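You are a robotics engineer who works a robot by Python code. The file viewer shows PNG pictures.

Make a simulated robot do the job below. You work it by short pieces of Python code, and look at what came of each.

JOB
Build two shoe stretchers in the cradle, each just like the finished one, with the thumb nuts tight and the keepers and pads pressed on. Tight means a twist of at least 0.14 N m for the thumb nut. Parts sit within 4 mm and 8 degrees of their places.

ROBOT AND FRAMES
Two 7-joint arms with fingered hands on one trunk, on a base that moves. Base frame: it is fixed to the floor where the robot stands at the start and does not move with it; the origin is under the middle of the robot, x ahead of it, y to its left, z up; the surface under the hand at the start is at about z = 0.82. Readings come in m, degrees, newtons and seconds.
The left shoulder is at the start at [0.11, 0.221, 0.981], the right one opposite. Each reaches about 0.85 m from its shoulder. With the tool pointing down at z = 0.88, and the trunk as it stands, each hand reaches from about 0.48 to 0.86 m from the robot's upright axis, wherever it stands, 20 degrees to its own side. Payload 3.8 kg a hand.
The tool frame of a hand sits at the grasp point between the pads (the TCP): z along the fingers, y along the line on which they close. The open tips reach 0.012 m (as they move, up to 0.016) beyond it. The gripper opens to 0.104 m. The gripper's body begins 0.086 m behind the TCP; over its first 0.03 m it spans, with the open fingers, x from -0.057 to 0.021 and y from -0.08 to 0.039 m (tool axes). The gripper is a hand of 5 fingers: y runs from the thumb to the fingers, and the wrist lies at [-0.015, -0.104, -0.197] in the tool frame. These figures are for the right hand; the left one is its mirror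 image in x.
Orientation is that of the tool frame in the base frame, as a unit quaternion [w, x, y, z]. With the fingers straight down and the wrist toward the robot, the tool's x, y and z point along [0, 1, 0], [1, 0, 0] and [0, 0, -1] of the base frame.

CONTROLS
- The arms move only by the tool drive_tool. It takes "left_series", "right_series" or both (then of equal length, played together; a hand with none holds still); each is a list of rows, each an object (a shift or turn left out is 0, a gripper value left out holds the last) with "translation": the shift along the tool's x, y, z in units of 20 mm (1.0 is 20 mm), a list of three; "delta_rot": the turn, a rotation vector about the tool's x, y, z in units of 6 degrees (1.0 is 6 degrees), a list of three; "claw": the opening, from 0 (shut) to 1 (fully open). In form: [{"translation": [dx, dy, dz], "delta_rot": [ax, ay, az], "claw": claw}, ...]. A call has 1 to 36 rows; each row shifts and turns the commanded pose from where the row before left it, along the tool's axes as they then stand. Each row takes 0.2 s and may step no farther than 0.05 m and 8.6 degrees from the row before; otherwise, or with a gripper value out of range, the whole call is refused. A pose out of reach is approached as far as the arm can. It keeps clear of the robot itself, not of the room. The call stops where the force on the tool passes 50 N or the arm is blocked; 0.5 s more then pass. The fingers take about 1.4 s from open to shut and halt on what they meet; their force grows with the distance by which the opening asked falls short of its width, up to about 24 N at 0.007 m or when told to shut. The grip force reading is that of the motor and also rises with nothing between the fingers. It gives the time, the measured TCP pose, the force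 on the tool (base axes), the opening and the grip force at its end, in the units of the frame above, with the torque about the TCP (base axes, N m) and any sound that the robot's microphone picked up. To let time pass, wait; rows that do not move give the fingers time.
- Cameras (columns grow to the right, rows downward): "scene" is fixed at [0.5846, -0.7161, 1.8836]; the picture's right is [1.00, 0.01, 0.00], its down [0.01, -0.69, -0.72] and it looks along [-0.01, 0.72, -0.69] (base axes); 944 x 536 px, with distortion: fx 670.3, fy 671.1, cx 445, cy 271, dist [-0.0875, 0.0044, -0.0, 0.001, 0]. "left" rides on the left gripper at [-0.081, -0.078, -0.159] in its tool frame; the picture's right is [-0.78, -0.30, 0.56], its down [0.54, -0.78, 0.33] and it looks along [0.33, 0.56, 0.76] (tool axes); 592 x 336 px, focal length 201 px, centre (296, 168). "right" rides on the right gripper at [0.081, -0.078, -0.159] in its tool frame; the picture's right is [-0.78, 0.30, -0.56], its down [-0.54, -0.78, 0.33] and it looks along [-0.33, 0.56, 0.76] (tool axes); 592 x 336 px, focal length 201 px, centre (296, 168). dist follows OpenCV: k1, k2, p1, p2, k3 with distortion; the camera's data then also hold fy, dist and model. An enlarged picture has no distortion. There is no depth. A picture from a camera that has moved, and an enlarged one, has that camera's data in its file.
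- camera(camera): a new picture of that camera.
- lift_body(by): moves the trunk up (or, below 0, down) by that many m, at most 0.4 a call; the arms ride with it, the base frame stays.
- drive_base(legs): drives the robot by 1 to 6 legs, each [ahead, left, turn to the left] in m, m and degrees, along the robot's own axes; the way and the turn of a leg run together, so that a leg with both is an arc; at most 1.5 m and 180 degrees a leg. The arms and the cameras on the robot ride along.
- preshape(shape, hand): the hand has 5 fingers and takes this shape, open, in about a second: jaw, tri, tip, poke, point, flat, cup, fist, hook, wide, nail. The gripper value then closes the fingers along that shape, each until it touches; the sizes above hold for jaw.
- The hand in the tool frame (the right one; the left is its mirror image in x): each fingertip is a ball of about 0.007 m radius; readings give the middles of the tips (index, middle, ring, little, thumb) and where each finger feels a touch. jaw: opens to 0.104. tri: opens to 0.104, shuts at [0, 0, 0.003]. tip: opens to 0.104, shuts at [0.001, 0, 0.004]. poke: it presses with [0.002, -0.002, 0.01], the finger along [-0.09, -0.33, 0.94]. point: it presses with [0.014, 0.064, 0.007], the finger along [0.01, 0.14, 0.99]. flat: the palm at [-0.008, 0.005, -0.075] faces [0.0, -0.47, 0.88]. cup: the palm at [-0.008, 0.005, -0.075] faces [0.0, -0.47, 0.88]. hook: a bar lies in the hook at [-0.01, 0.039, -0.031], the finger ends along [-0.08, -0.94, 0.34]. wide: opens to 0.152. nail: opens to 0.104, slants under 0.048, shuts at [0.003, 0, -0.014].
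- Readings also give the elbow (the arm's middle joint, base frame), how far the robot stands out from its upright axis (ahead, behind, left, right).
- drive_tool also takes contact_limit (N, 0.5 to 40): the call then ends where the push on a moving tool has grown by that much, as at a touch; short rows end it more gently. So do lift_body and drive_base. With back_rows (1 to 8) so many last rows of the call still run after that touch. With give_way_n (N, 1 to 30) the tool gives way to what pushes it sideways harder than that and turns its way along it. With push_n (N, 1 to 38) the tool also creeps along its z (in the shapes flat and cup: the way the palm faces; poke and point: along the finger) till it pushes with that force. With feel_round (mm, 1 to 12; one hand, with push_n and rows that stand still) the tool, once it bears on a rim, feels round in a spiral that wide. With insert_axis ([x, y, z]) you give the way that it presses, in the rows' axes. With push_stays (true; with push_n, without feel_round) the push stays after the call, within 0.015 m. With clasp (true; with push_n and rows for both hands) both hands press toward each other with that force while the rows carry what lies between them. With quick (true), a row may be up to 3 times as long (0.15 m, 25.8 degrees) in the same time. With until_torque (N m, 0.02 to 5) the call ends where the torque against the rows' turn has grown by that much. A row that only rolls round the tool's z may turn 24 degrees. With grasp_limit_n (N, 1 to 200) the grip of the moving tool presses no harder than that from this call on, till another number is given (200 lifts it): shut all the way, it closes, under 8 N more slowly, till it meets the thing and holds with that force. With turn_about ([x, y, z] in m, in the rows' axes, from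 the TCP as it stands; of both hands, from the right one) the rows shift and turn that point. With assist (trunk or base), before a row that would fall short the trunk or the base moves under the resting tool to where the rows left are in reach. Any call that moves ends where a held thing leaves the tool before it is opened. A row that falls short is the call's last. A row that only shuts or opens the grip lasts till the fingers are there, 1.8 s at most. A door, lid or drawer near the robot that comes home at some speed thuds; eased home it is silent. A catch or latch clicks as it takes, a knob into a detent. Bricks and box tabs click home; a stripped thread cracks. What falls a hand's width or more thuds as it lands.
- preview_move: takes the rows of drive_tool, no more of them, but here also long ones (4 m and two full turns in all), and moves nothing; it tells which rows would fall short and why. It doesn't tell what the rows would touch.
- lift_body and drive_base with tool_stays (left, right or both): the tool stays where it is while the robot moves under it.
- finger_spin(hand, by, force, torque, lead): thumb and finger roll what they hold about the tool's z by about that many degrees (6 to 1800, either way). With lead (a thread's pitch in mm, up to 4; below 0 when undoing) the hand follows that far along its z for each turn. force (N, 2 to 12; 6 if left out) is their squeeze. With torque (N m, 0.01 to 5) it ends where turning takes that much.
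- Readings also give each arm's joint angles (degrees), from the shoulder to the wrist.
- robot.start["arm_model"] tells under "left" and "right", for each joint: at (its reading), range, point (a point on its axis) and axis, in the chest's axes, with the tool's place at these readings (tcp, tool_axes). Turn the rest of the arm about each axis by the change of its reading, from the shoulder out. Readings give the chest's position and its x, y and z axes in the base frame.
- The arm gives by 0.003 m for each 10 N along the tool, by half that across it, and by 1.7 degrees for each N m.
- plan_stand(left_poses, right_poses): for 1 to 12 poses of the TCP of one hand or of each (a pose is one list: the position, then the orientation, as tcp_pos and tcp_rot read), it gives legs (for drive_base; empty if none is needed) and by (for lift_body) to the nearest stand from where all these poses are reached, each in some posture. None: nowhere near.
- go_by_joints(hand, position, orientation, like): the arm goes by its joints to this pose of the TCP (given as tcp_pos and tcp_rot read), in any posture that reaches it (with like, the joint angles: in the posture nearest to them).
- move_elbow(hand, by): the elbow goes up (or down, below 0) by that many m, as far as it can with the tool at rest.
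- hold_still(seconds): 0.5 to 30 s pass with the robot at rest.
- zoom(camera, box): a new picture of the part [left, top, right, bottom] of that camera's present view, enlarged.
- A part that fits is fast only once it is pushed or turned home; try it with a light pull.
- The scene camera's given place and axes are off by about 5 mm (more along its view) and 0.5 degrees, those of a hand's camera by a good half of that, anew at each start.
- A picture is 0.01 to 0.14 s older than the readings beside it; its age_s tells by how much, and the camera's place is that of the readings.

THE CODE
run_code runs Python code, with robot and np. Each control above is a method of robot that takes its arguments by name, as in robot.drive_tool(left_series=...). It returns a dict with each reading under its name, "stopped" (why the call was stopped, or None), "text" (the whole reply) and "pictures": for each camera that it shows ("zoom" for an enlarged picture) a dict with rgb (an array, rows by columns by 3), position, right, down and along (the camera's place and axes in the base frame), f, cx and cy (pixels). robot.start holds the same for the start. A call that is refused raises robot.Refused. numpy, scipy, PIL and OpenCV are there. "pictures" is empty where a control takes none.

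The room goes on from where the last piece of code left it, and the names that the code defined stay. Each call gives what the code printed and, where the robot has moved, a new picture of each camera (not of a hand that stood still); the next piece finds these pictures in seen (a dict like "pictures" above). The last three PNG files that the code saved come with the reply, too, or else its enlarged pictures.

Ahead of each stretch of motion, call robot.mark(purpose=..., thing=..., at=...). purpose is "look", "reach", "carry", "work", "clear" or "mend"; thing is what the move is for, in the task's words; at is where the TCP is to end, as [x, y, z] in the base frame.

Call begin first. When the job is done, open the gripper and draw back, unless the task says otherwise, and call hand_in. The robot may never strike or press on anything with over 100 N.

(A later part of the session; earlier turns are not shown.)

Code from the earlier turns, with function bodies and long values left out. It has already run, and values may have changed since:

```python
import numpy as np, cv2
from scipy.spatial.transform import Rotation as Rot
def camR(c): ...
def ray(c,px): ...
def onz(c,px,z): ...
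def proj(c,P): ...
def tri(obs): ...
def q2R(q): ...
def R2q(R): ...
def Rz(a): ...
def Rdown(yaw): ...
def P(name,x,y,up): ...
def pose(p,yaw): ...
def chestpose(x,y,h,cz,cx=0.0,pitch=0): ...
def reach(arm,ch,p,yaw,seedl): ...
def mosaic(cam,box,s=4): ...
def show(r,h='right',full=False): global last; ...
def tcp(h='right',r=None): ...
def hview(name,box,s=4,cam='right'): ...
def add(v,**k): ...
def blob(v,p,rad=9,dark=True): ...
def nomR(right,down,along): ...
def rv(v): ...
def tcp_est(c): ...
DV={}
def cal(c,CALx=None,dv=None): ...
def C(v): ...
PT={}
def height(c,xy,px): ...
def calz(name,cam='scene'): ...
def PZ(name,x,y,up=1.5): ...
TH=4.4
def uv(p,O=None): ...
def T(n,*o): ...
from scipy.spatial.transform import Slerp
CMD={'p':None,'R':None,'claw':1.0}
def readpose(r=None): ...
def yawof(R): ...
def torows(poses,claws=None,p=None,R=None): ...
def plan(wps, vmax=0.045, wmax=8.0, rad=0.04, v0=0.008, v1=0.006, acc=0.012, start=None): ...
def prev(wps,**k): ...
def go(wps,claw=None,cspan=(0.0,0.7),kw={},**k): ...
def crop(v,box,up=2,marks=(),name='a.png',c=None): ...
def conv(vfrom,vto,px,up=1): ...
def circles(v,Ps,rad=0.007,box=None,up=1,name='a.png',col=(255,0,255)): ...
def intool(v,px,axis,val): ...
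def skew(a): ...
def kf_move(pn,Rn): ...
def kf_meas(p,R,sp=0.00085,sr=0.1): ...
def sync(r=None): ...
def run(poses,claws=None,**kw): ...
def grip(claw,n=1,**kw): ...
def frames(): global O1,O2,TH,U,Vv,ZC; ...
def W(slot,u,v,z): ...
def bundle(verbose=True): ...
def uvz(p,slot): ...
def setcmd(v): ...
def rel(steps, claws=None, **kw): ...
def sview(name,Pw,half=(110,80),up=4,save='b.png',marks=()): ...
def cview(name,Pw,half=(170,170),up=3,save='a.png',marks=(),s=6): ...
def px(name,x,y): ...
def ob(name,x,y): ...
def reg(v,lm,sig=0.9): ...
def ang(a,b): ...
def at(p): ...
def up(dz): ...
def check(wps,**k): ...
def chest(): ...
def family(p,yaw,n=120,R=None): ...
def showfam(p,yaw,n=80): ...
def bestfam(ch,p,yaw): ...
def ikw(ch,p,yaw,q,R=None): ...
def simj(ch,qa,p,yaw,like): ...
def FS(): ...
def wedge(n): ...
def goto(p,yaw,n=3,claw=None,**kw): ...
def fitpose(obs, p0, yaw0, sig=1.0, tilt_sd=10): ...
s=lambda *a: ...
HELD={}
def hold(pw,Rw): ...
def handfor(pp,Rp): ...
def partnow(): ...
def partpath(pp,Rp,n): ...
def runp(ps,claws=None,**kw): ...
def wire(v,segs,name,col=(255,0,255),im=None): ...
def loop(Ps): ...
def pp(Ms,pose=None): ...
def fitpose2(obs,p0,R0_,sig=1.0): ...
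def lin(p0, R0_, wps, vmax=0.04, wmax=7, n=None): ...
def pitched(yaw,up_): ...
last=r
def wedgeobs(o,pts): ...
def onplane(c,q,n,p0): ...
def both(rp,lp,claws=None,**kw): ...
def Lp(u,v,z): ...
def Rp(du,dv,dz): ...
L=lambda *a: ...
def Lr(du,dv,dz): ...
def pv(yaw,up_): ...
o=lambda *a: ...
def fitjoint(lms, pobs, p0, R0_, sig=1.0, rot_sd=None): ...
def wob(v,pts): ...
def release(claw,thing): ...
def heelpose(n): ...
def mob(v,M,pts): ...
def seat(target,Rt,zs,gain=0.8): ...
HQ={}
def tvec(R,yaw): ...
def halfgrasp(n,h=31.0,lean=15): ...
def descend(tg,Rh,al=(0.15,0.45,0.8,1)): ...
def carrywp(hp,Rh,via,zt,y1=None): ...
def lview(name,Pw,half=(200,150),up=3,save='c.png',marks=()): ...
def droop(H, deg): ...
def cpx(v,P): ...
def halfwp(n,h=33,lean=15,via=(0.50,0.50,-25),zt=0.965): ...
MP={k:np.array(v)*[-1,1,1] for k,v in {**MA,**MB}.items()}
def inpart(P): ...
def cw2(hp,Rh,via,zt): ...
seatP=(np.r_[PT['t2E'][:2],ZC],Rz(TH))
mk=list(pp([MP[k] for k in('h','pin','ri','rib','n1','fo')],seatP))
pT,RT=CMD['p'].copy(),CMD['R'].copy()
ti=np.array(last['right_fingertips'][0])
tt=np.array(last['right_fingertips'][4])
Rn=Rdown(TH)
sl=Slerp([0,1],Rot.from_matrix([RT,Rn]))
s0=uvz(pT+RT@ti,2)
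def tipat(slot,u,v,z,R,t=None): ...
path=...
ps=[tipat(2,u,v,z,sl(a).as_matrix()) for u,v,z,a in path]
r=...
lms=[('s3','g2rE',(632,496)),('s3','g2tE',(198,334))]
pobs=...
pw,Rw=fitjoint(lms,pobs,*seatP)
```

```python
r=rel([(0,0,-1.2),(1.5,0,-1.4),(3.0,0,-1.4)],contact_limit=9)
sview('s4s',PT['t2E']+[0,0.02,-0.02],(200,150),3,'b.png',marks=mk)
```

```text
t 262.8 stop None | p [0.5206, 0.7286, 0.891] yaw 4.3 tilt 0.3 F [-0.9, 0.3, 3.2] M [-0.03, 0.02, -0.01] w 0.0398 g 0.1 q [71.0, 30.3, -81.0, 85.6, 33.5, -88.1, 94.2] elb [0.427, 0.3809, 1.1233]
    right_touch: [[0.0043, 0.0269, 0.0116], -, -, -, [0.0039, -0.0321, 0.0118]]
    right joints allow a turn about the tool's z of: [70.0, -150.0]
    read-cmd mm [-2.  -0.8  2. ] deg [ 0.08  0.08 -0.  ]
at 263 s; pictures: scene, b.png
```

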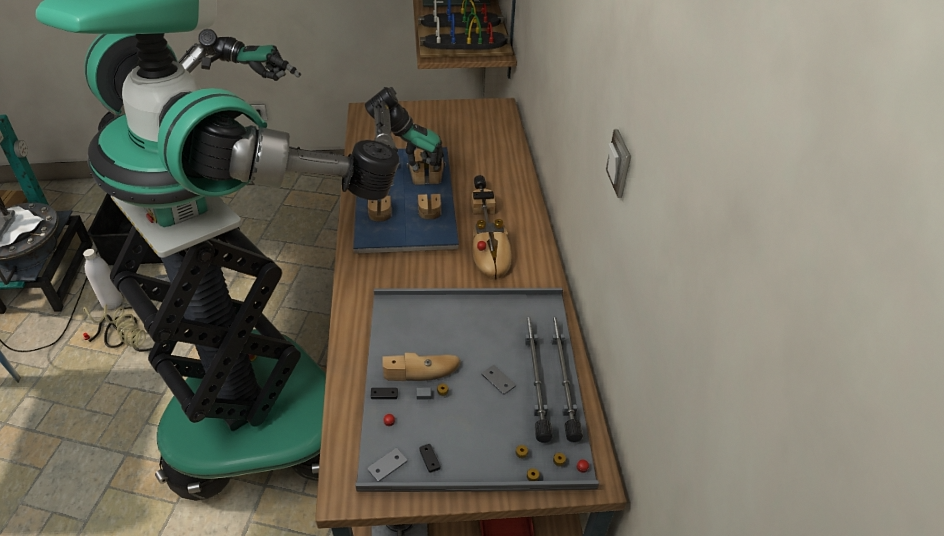

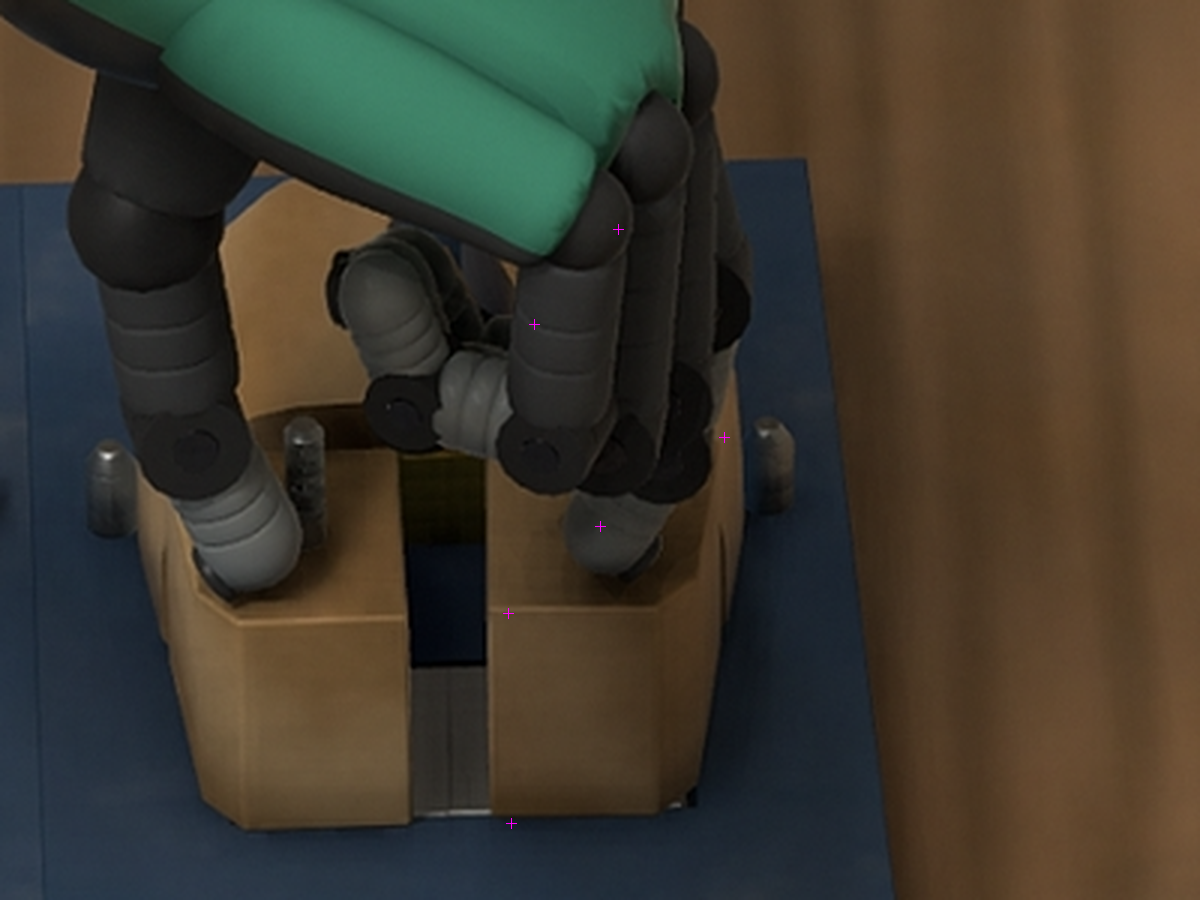

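```python
wp,fin=halfwp('C',h=32.5,lean=12,via=(0.52,0.48,-20),zt=0.955); wp[0]=(CMD['p']+[0,-0.004,0.04],)+wp[0][1:]
o_,Rr,tg,yh,Rh=halfgrasp('C',32.5,12)
if check(wp+[fin]):
    robot.mark(purpose='reach',thing='toe half with the pad pin',at=at(tg))
    r=go(wp,claw=0.46,cspan=(0.3,0.7))
    M_=np.array([MP[k] for k in MP])/1000
    cview('t0',o_+Rr@[0,0.03,0.03],(380,300),1.7,'a.png',marks=o_+M_@Rr.T)
    sview('t0s',o_+Rr@[0,0.03,0.03],(300,180),2,'b.png',marks=o_+M_@Rr.T)
    sview('t0c',W(2,-60,30,ZC+0.02),(330,220),2,'c.png')
```

```text
t 267.1 stop None | p [0.4987, 0.0993, 0.8999] yaw -86.2 tilt 12.1 F [0.8, 0.1, -0.3] M [-0.03, -0.03, 0.0] w 0.0462 g 0.0 q [58.4, 114.2, -87.6, 113.3, 69.5, -88.9, 129.9] elb [0.2948, 0.0471, 1.2745]
    right joints allow a turn about the tool's z of: [60.0, -80.0]
    read-cmd mm [ 0.6 -0.9 -3.2] deg [0.28 0.07 0.17]
at 267 s; pictures: scene, right, a.png, b.png, c.png
```

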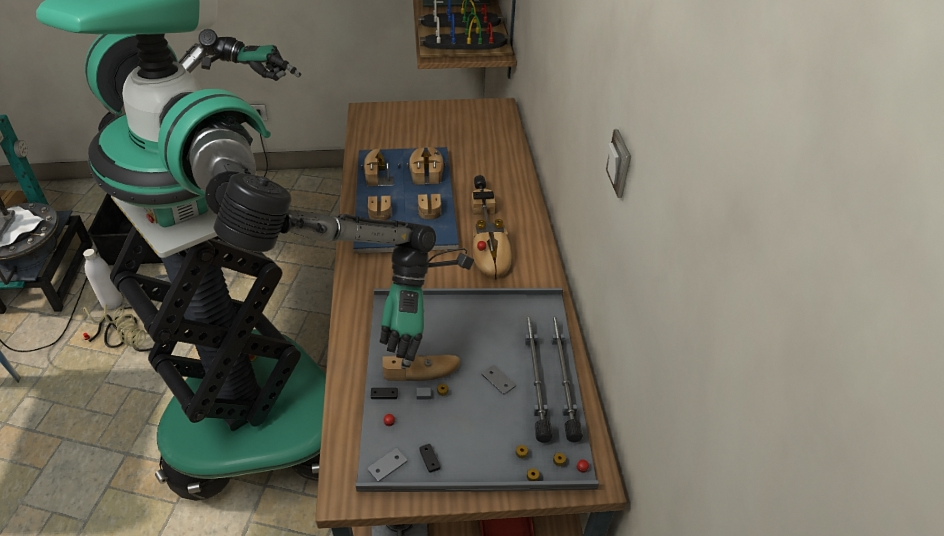

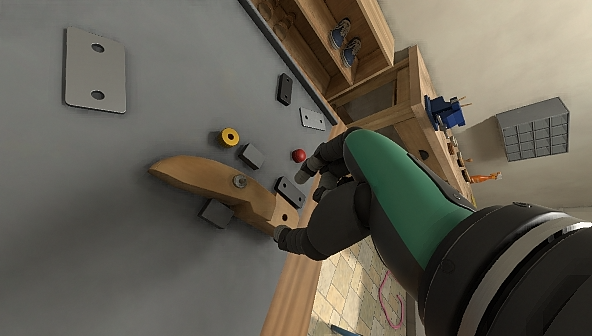

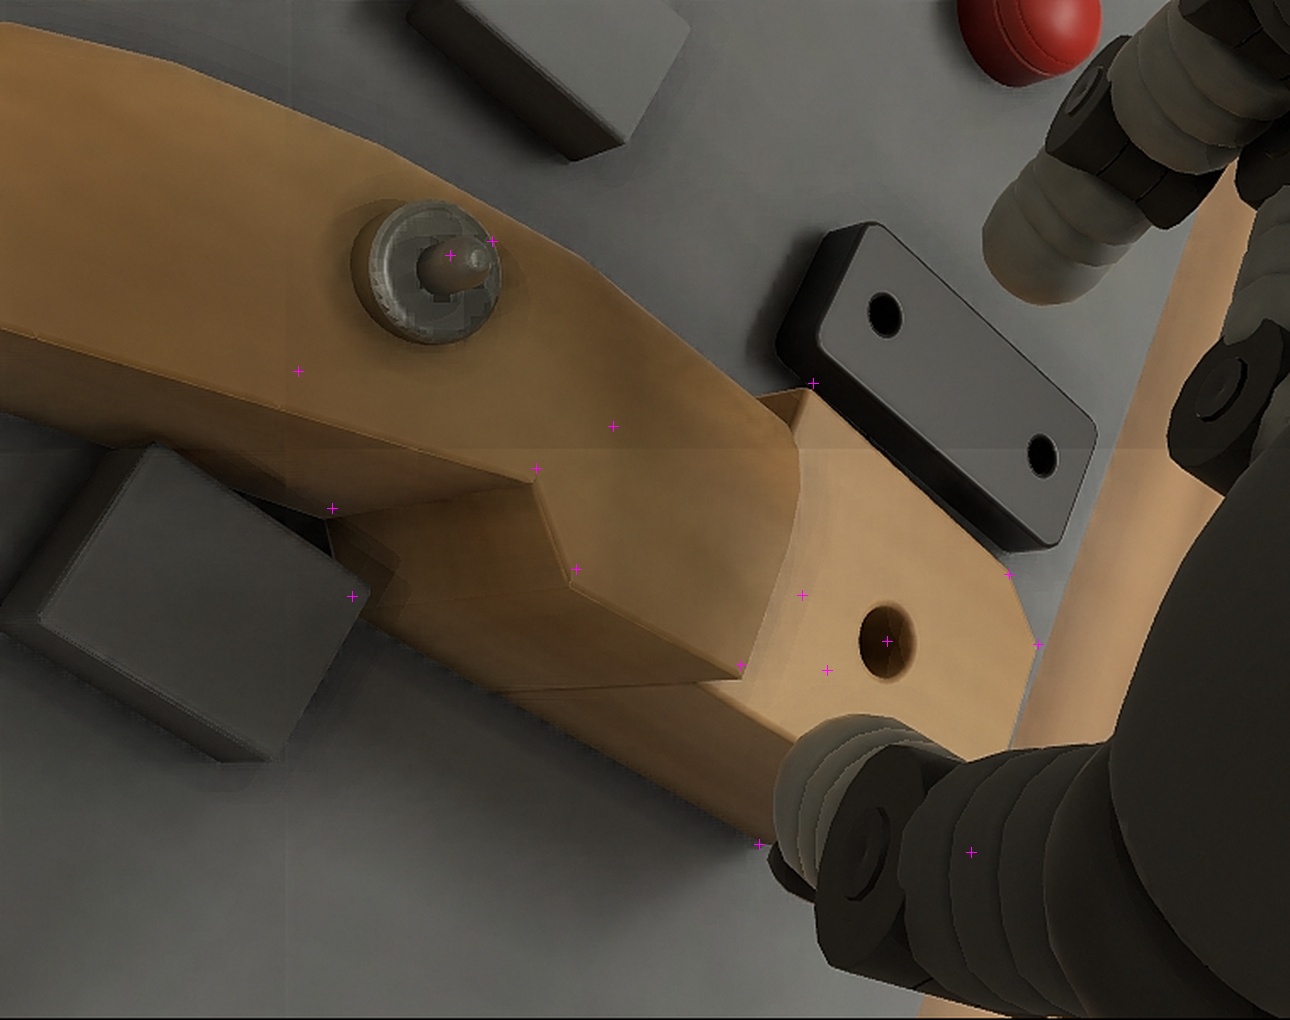

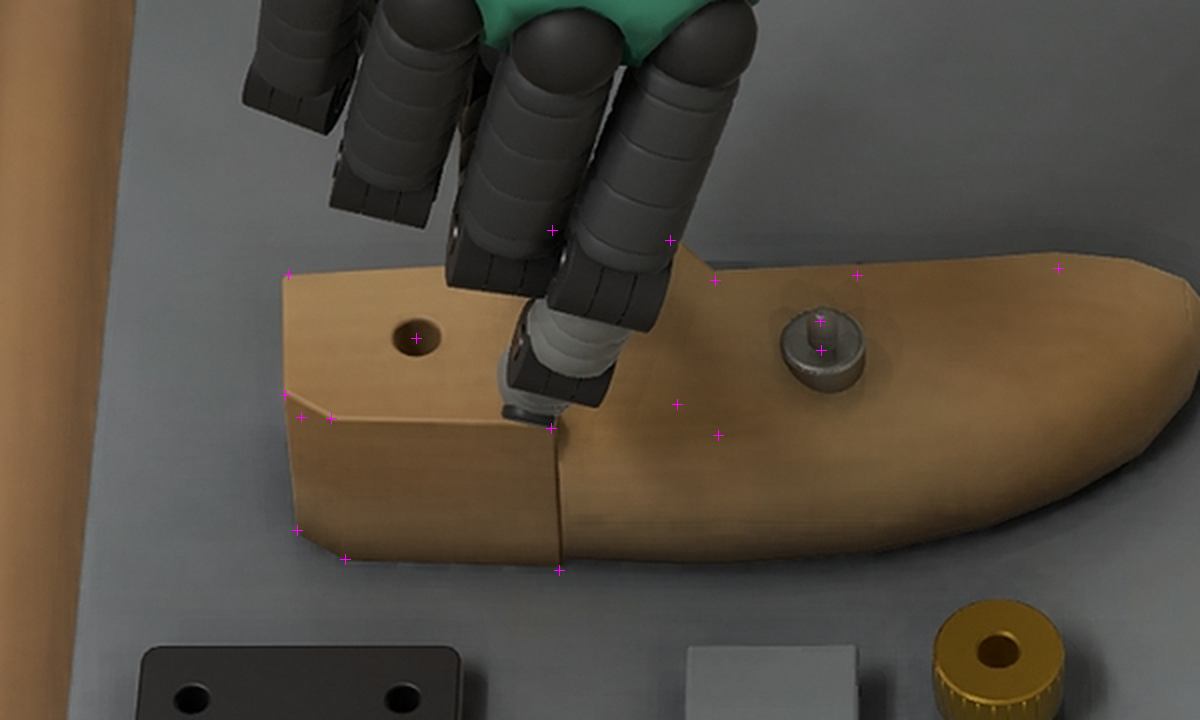

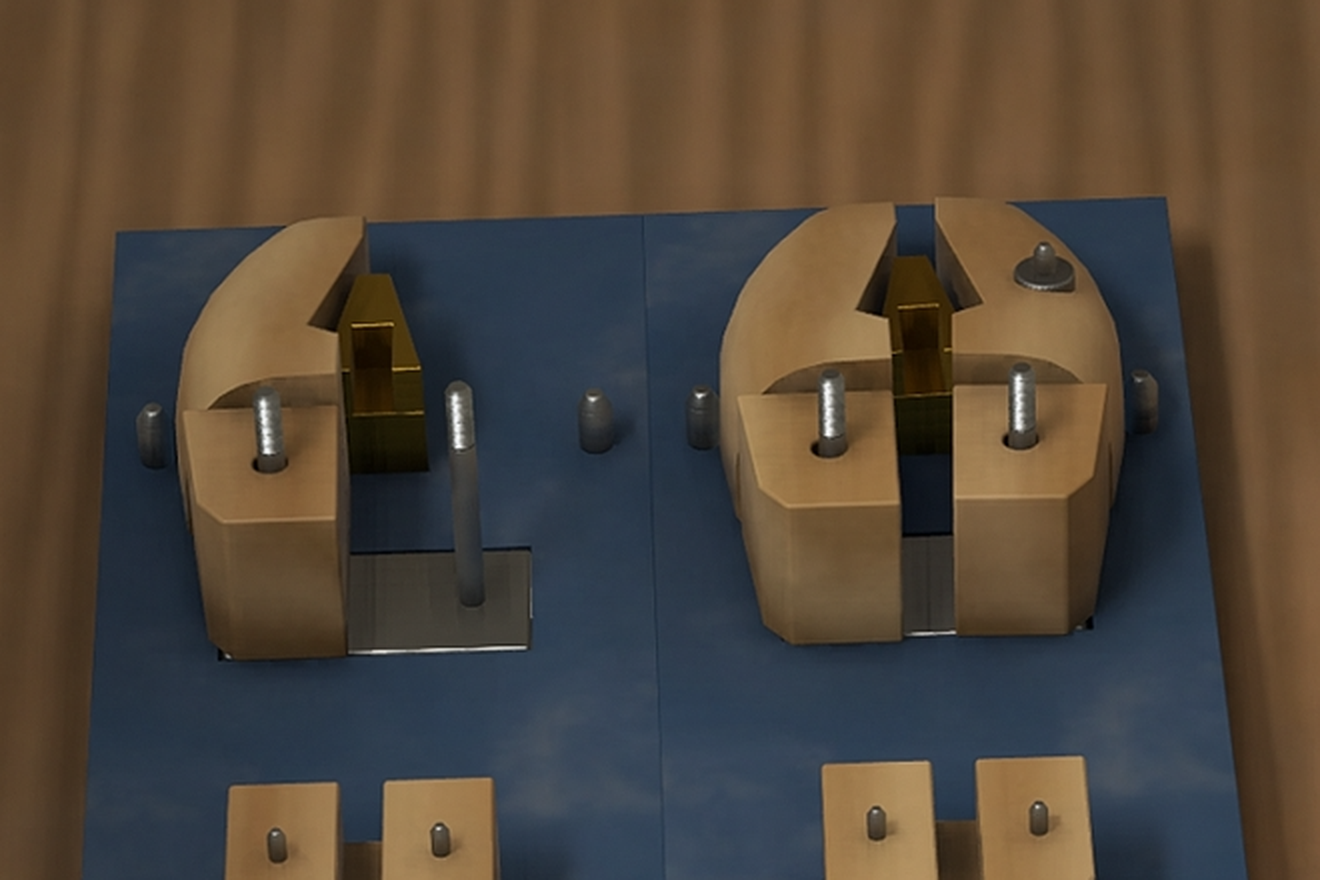

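```python
pobs=[('t0',MP['h'],(887,642)),('t0',MP['pin'],(477,259)),('t0',MP['fo'],(807,388)),('t0',MP['n1b'],(325,519)),('t0',MP['n1'],(533,482)),('t0',MP['rot'],(1010,572)),('t0s',MP['h'],(417,338)),('t0s',MP['ri'],(283,276)),('t0s',MP['fob'],(561,564)),('t0s',MP['rot'],(333,418)),('t0s',MP['n1'],(713,270))]
pw,Rw=fitjoint([],pobs,o_,Rr,rot_sd=np.array([0.05,0.05,5])); yy=np.degrees(np.arctan2(Rw[1,0],Rw[0,0])); print((pw-o_)*1000,yy)
HQ['C']=(np.r_[pw[:2],0.8658],yy+90)
setcmd('t0'); o_,Rr,tg,yh,Rh=halfgrasp('C',32.5,12)
Rh=Rz(-2.5)@Rh   # square to the mean of the two faces
r=runp(descend(tg,Rh),contact_limit=5)
if not r['stopped']:
    r=grip(0.15,grasp_limit_n=24)
    M_=np.array([MP[k] for k in MP])/1000
    cview('t1',o_+Rr@[0,0.03,0.03],(380,300),1.7,'a.png',marks=o_+M_@Rr.T)
    sview('t1s',o_+Rr@[0,0.03,0.03],(300,180),2,'b.png',marks=o_+M_@Rr.T)
```

```text
res [0.6 2.2 1.  1.8 1.8 1.5 1.1 0.8 0.6 0.1 0.7] sd [0.2 0.5 0.6] [0.  0.  0.2] dv [array([-0.4, -0.3, -0.1])] rot [ -0.   -0.  -88.9]
[-0.1256  0.1175  0.288 ] -84.68677277761107
t 268.9 stop None | p [0.4906, 0.1003, 0.8646] yaw -87.2 tilt 12.2 F [-0.8, -0.1, 0.2] M [0.0, 0.0, -0.01] w 0.0462 g 0.0 q [56.3, 110.8, -91.3, 111.8, 68.1, -85.3, 134.5] elb [0.3056, 0.0499, 1.2666]
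    right joints allow a turn about the tool's z of: [60.0, -360.0]
    read-cmd mm [0.8 0.1 0.6] deg [-0.29  0.17 -0.02]
t 270.2 stop None | p [0.4905, 0.1004, 0.8647] yaw -87.2 tilt 12.2 F [1.0, 0.7, 0.3] M [-0.01, -0.03, 0.06] w 0.0253 g 24.1 q [56.3, 110.8, -91.3, 111.8, 68.0, -85.2, 134.6] elb [0.3056, 0.0499, 1.2666]
    left_mean force: [0.27, -0.22, -0.14]
    right_mean force: [0.24, -0.21, 0.38]
    right_touch: [[0.0, 0.016, 0.0041], -, -, -, [-0.0004, -0.0171, 0.0024]]
    right joints allow a turn about the tool's z of: [60.0, -360.0]
    tips [0.0, 0.0199, 0.004] [0.0005, -0.0216, 0.0024]
at 270 s; pictures: scene, right, a.png, b.png
```

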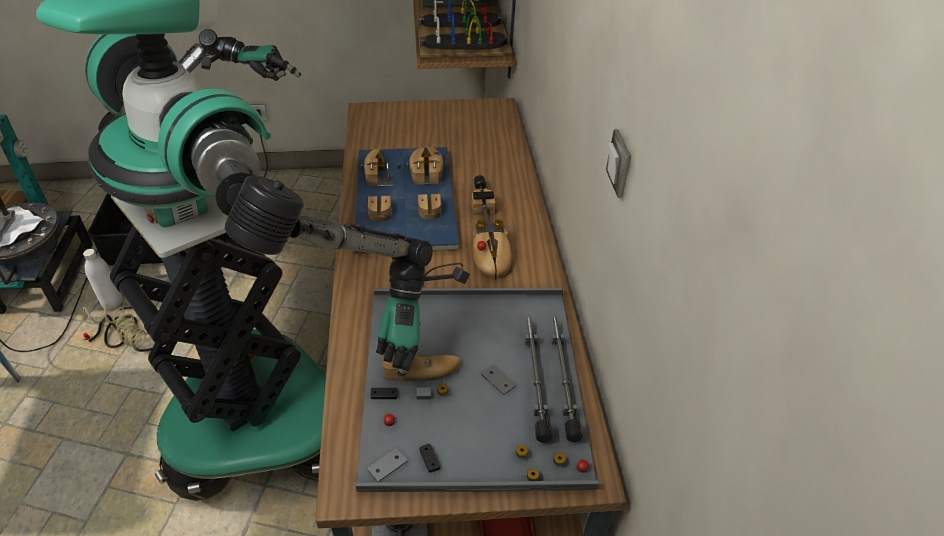

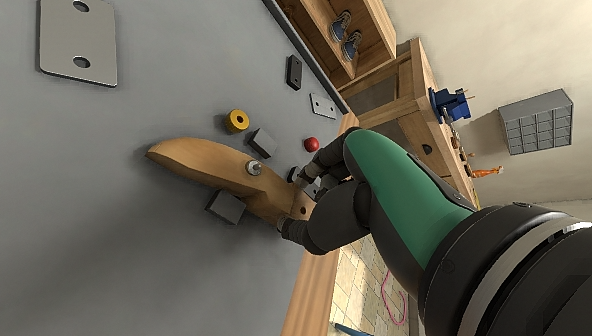

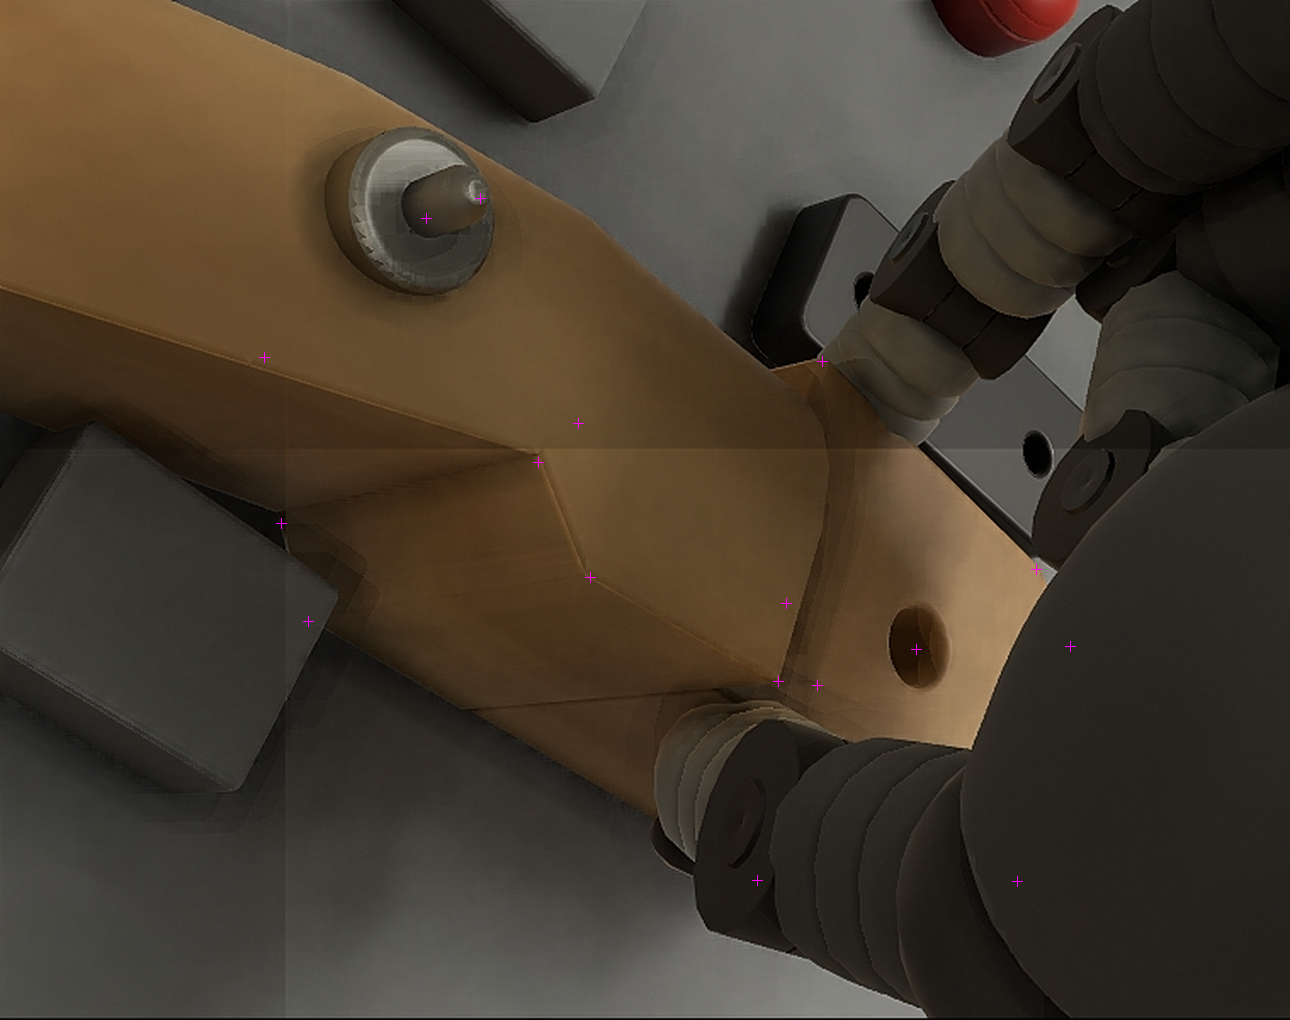

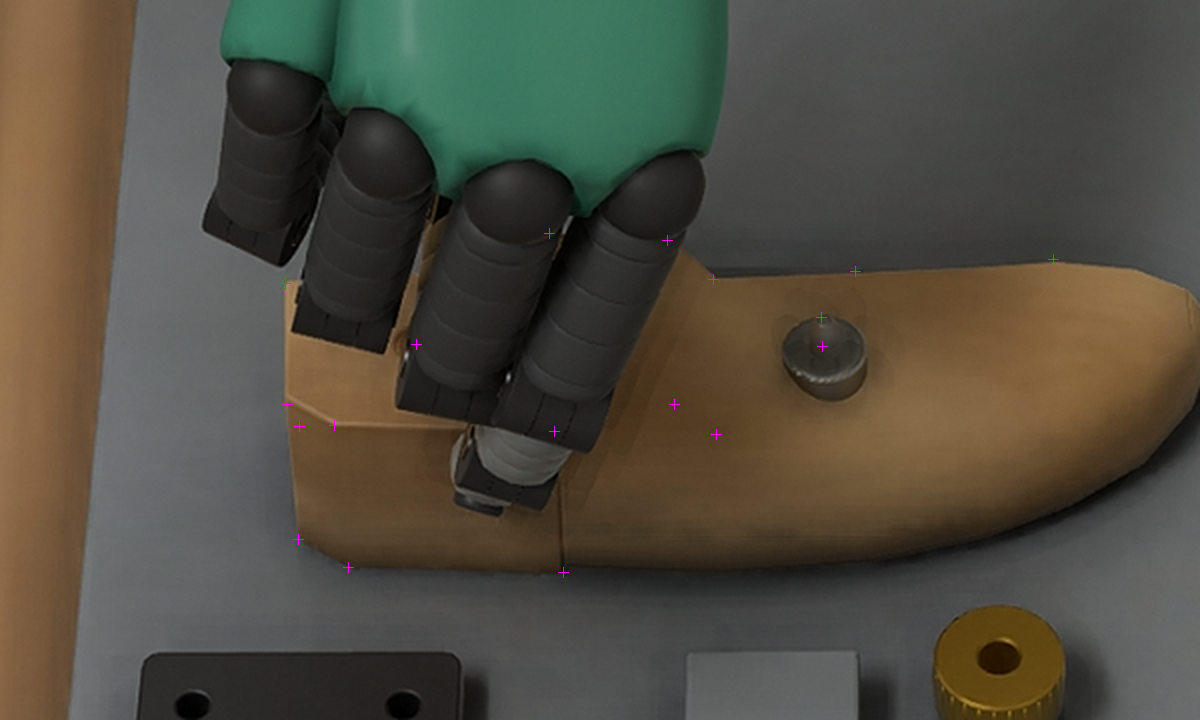

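```python
pobs=[('t1',MP['h'],(919,646)),('t1',MP['pin'],(476,191)),('t1',MP['fo'],(822,358)),('t1',MP['n1b'],(282,513)),('t1',MP['n1'],(540,453)),('t1s',MP['ri'],(286,283)),('t1s',MP['fob'],(564,571)),('t1s',MP['rot'],(335,425)),('t1s',MP['n1'],(714,277))]
pw,Rw=fitjoint([],pobs,o_,Rr,rot_sd=np.array([1,1,5]))
setcmd('t1'); hold(pw,Rw); H0=dict(HELD)
pT,RT=C('t1')['T']; print('pinch in part',(Rw.T@(pT+RT@[0.0,0,0.0035]-pw)*1000).round(1), (Rw.T@RT[:,1]).round(3))
HELD.update(droop(H0,11))
hp,Rh=handfor(PT['t1E']+[0,0,0.012],Rz(TH-0.2)); print(hp,yawof(Rh))
wp=cw2(hp,Rh,[(0.50,0.22,0.965,-45,0.3),(0.48,0.48,0.97,-5,0.9)],0.97); wp[0]=(CMD['p']+[0,0,0.075],)+wp[0][1:]
if check(wp,vmax=0.035):
    robot.mark(purpose='carry',thing='toe half with the pad pin',at=at(handfor(np.r_[PT['t1E'][:2],ZC+0.010],Rz(TH))[0]))
    r=go(wp,vmax=0.035); print(r['right_fingertips'])
    mk=list(pp([MP[k] for k in('h','pin','ri','rib','n1','fo','n1b','n0b')]))+[PT['t1E']]
    cview('u0',PT['t1E']+[0,0.025,0.02],(380,300),1.7,'a.png',marks=mk)
    sview('u0s',PT['t1E']+[0,0.02,0.02],(200,150),3,'b.png',marks=mk)
    lview('u0l',PT['t1E']+[0,0.04,0.0],(300,225),2,'c.png',marks=mk)
```

```text
res [1.5 2.2 1.9 1.4 2.3 0.7 0.7 0.7 0.9] sd [0.2 0.5 0.6] [0.3 0.2 0.2] dv [array([-0.2,  0.1,  0. ])] rot [ -0.3  -0.1 -89. ]
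pinch in part [ 2.2 12.4 33.5] [ 0.999 -0.042 -0.001]
[0.4212 0.7481 0.946 ] 1.6991118791053734
t 275.9 stop None | p [0.4243, 0.7476, 0.9455] yaw 1.5 tilt 1.1 F [0.7, -0.1, -0.6] M [-0.01, -0.05, -0.03] w 0.0254 g 23.8 q [71.8, 22.2, -76.8, 94.9, 33.8, -107.3, 102.1] elb [0.4129, 0.4177, 1.1225]
    right_touch: [[0.001, 0.0174, 0.0045], -, -, -, [-0.0005, -0.0171, 0.0016]]
    right joints allow a turn about the tool's z of: [90.0, -210.0]
    read-cmd mm [ 3.1 -0.5 -0.5] deg [-0.12 -0.34 -0.24]
[[0.0008, 0.0199, 0.0044], [-0.0078, -0.0027, -0.0589], [-0.0253, -0.0039, -0.0659], [-0.0372, -0.0055, -0.0707], [-0.0004, -0.0204, 0.0019]]
at 276 s; pictures: scene, right, a.png, b.png, c.png
```

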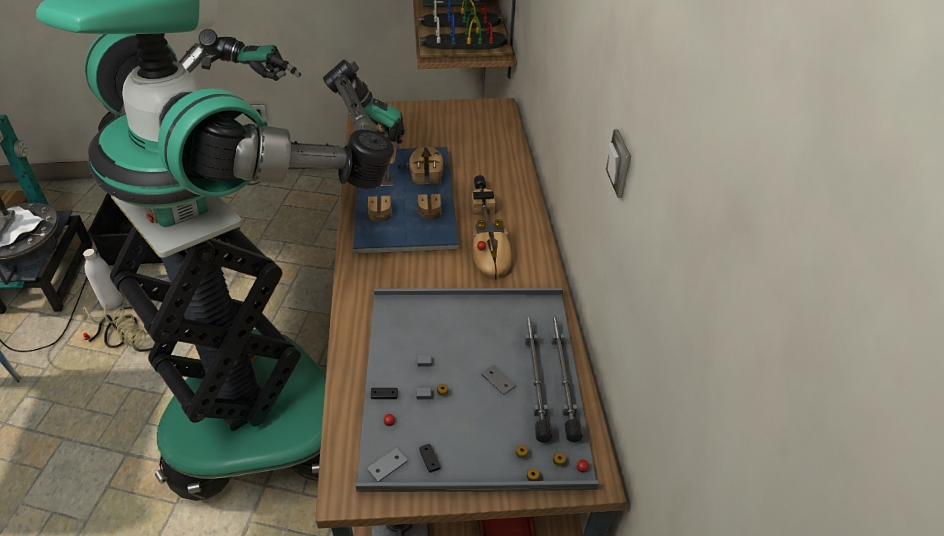

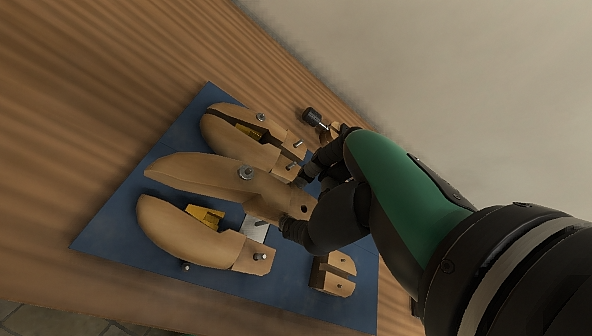

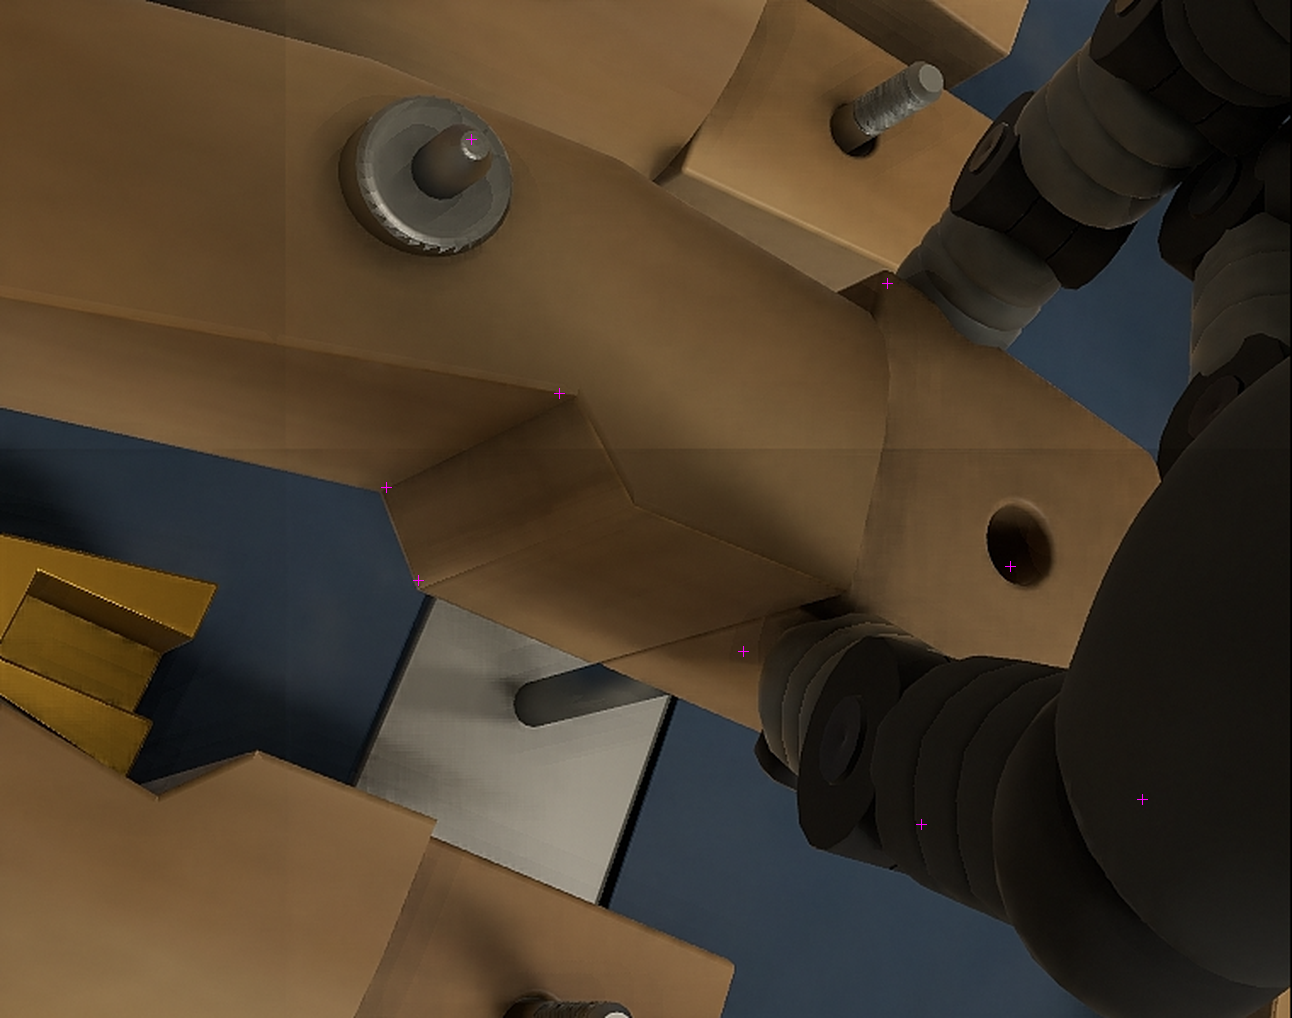

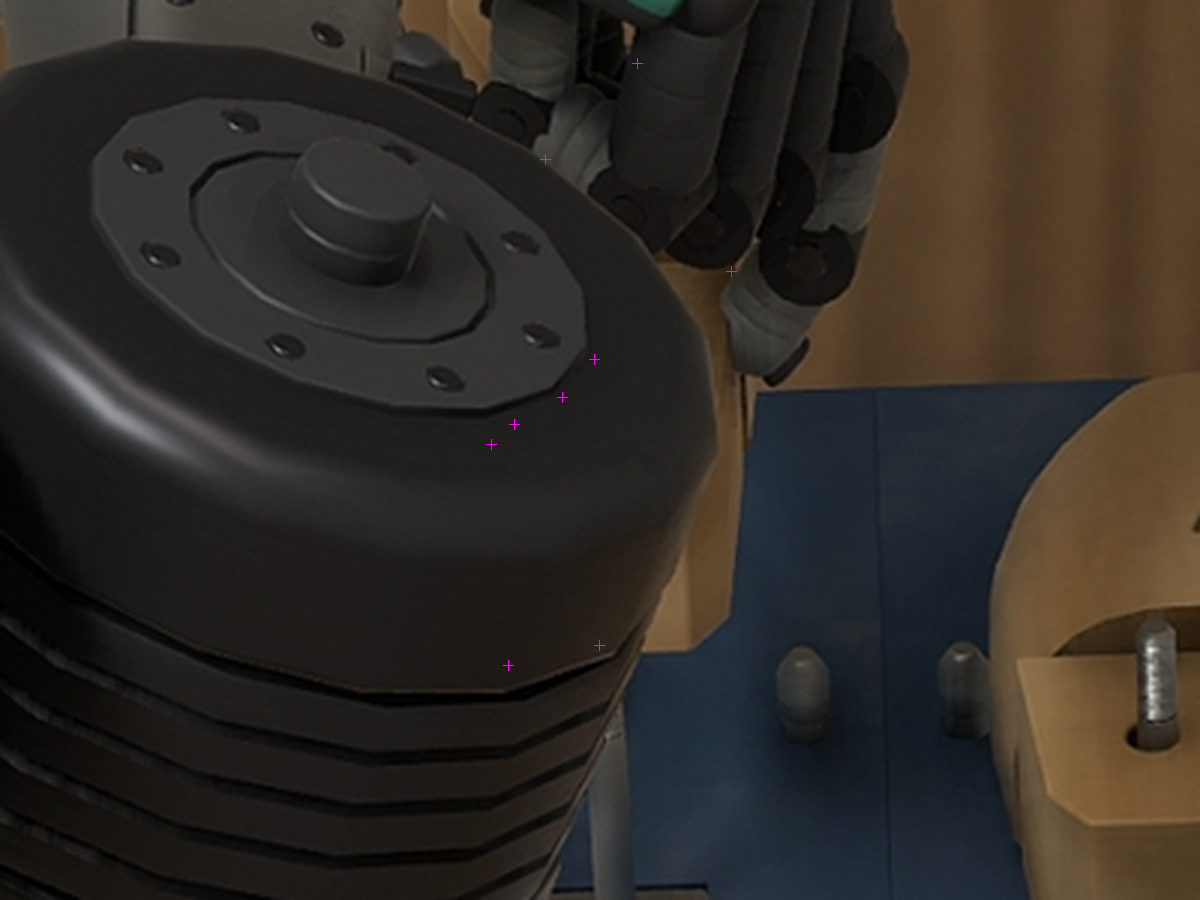

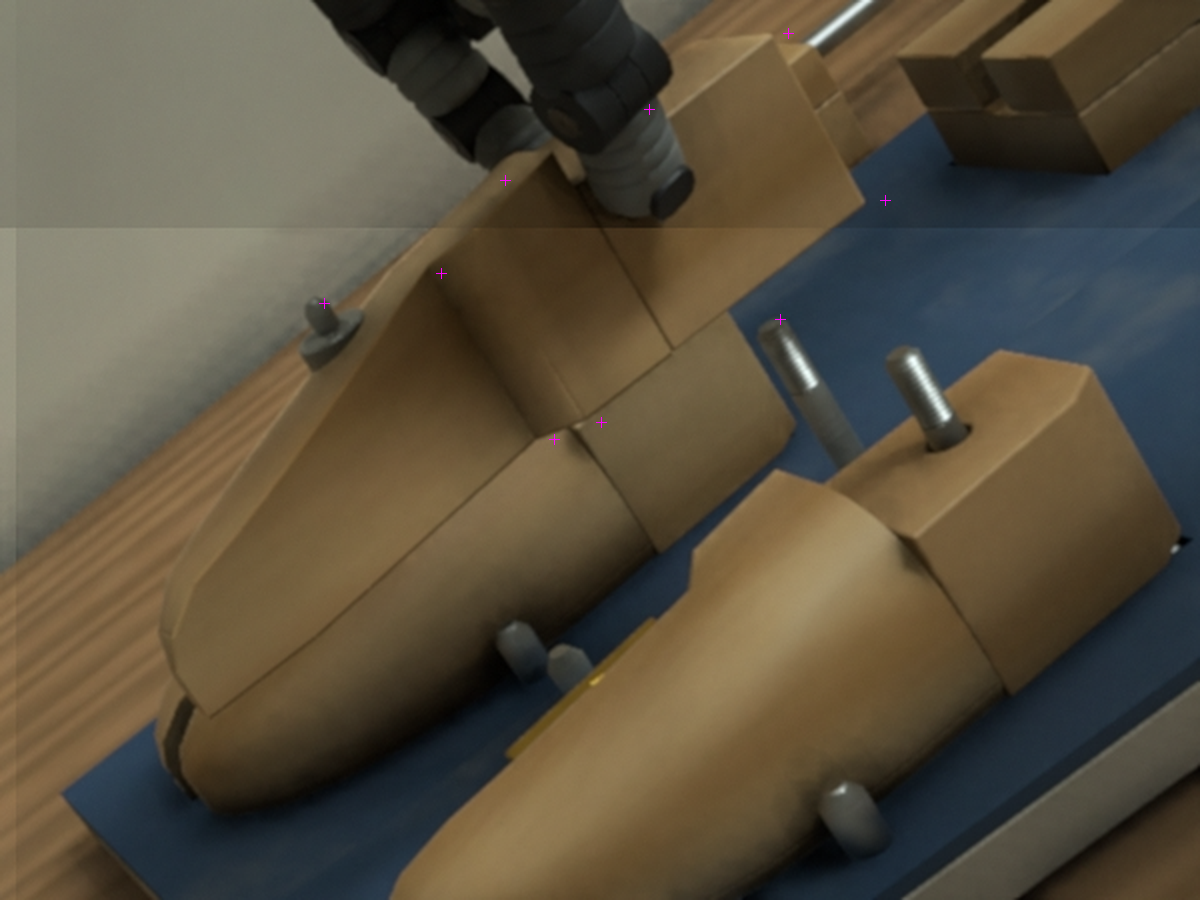

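```python
PT['t2W']=W(2,-21.6,-0.3,0.897); PT['t2E']=W(2,20.5,-0.4,0.897)
lms=[('u0','t2W',(928,80)),('u0','g1rE',(217,586)),('u0l','pn1',(842,789)),('u0l','pn3',(514,628)),('u0l','crNE',(63,794)),('u0l','h1NW',(1110,174))]
pobs=[('u0',MP['h'],(1019,544)),('u0',MP['pin'],(474,144)),('u0',MP['n1'],(576,395)),('u0',MP['n1b'],(381,491)),('u0',MP['n0b'],(418,589)),('u0',MP['fo'],(888,270)),
('u0s',MP['rob'],(729,618)),('u0l',MP['pin'],(313,300)),('u0l',MP['n1b'],(535,438)),('u0l',MP['rib'],(865,202)),('u0l',MP['ri'],(772,35))]
pw,Rw=fitjoint(lms,pobs,*partnow()); print(uvz(pw,1),uvz(PT['t1E'],1))
print('stud from left',uvz(onz(C('u0l'),px('u0l',772,326),0.897),1),uvz(onz(C('u0l'),px('u0l',901,353),0.897),1))
print('studs, scene earlier',uvz(onz(C('t0c'),px('t0c',459,385),0.897),1),uvz(onz(C('t0c'),px('t0c',265,391),0.897),1))
print('stud foot',uvz(onz(C('u0'),px('u0',531,703),ZC),1))
for q in[(736,966),(437,820),(257,751),(157,799)]: print(uvz(onz(C('u0'),px('u0',*q),ZC+{736:0.0377,437:0.046,257:0.043,157:0.0407}[q[0]]),1))
```

```text
res [ 17.9  20.4  48.2  36.   18.7 140.1   9.3   6.5   1.   10.5   7.3   9.   21.6   8.7   9.7  34.4  35.7] sd [0.2 0.2 0.3] [0.2 0.2 0.2] dv [array([-2.6, -5.4, -1.1]), array([-32. ,  18.9,  20.6])] rot [1.3 0.8 1. ]
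[22.5 -6.7 64.4] [21.6 -0.1 57.1]
stud from left [-8.5 -3.7 57.1] [-50.9  -0.5  57.1]
studs, scene earlier [21.7  0.5 57.1] [-20.7   0.7  57.1]
stud foot [20.4 -2.   0. ]
[ -8.  -23.7  37.7]
[-7.9 19.2 46. ]
[-7.9 39.  43. ]
[-15.4  45.7  40.7]
at 276 s; pictures: none, as the robot has not moved
```

```python
DV.pop('u0',None); DV.pop('u0l',None); print(cpx('u0l','h2NW'),cpx('u0l','h1NW'))
lms[-1]=('u0l','h2NW',(1110,174))
pw,Rw=fitjoint(lms,pobs,*partnow()); print(uvz(pw,1),uvz(PT['t1E'],1))
print('stud from left',uvz(onz(C('u0l'),px('u0l',772,326),0.897),1),uvz(onz(C('u0l'),px('u0l',901,353),0.897),1))
print('stud foot',uvz(onz(C('u0'),px('u0',531,703),ZC),1))
for q in[(736,966),(437,820),(257,751),(157,799)]: print(uvz(onz(C('u0'),px('u0',*q),ZC+{736:0.0377,437:0.046,257:0.043,157:0.0407}[q[0]]),1))
```

```text
(np.float64(1122.0), np.float64(170.0)) (np.float64(1620.0), np.float64(203.0))
res [1.2 1.1 2.  1.6 1.3 2.1 0.8 1.4 1.4 1.4 1.6 1.9 1.  1.5 2.4 1.3 0.8] sd [0.2 0.2 0.3] [0.2 0.2 0.2] dv [array([-0.1,  0.1,  0.3]), array([ 0.4, -0.8,  0.7])] rot [1.7 1.  2.9]
[24.8  1.  70.1] [21.6 -0.1 57.1]
stud from left [21.7  0.1 57.1] [-20.2   0.7  57.1]
stud foot [21.9  0.1  0. ]
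[ -5.9 -21.2  37.7]
[-5.6 22.7 46. ]
[-5.6 42.7 43. ]
[-13.1  49.5  40.7]
at 276 s; pictures: none, as the robot has not moved
```

```python
setcmd('u0'); hold(pw,Rw); PT['t1E']=W(1,21.7,0.1,0.897)
Rt=Rz(TH-0.3); ps=partpath(PT['t1E']+[0,0,0.004],Rt,3)
ps+= [handfor(np.r_[PT['t1E'][:2],ZC+z/1000],Rt) for z in(58,55,50,43,36,29,23,18,14,11.5)]
r=runp(ps,contact_limit=3.5); print(uvz(partnow()[0],1))
mk=list(pp([MP[k] for k in('h','pin','ri','rib','n1','fo','n1b','n0b')]))+[PT['t1E']]
cview('u1',PT['t1E']+[0,0.025,-0.02],(380,300),1.7,'a.png',marks=mk)
lview('u1l',PT['t1E']+[0,0.04,-0.02],(300,225),2,'c.png',marks=mk)
```

```text
t 279.2 stop None | p [0.4195, 0.747, 0.8883] yaw -1.8 tilt 2.6 F [0.8, 0.4, -0.6] M [-0.04, -0.02, -0.02] w 0.0255 g 23.8 q [67.6, 19.2, -80.8, 89.0, 30.1, -104.4, 106.3] elb [0.3992, 0.4279, 1.0998]
    right_touch: [[0.0005, 0.0167, 0.0042], -, -, -, [0.001, -0.0169, 0.0034]]
    right joints allow a turn about the tool's z of: [90.0, -200.0]
    read-cmd mm [-1.8 -0.5  0.6] deg [0.22 0.43 0.02]
[21.1  0.1 11.6]
at 279 s; pictures: scene, right, a.png, c.png
```

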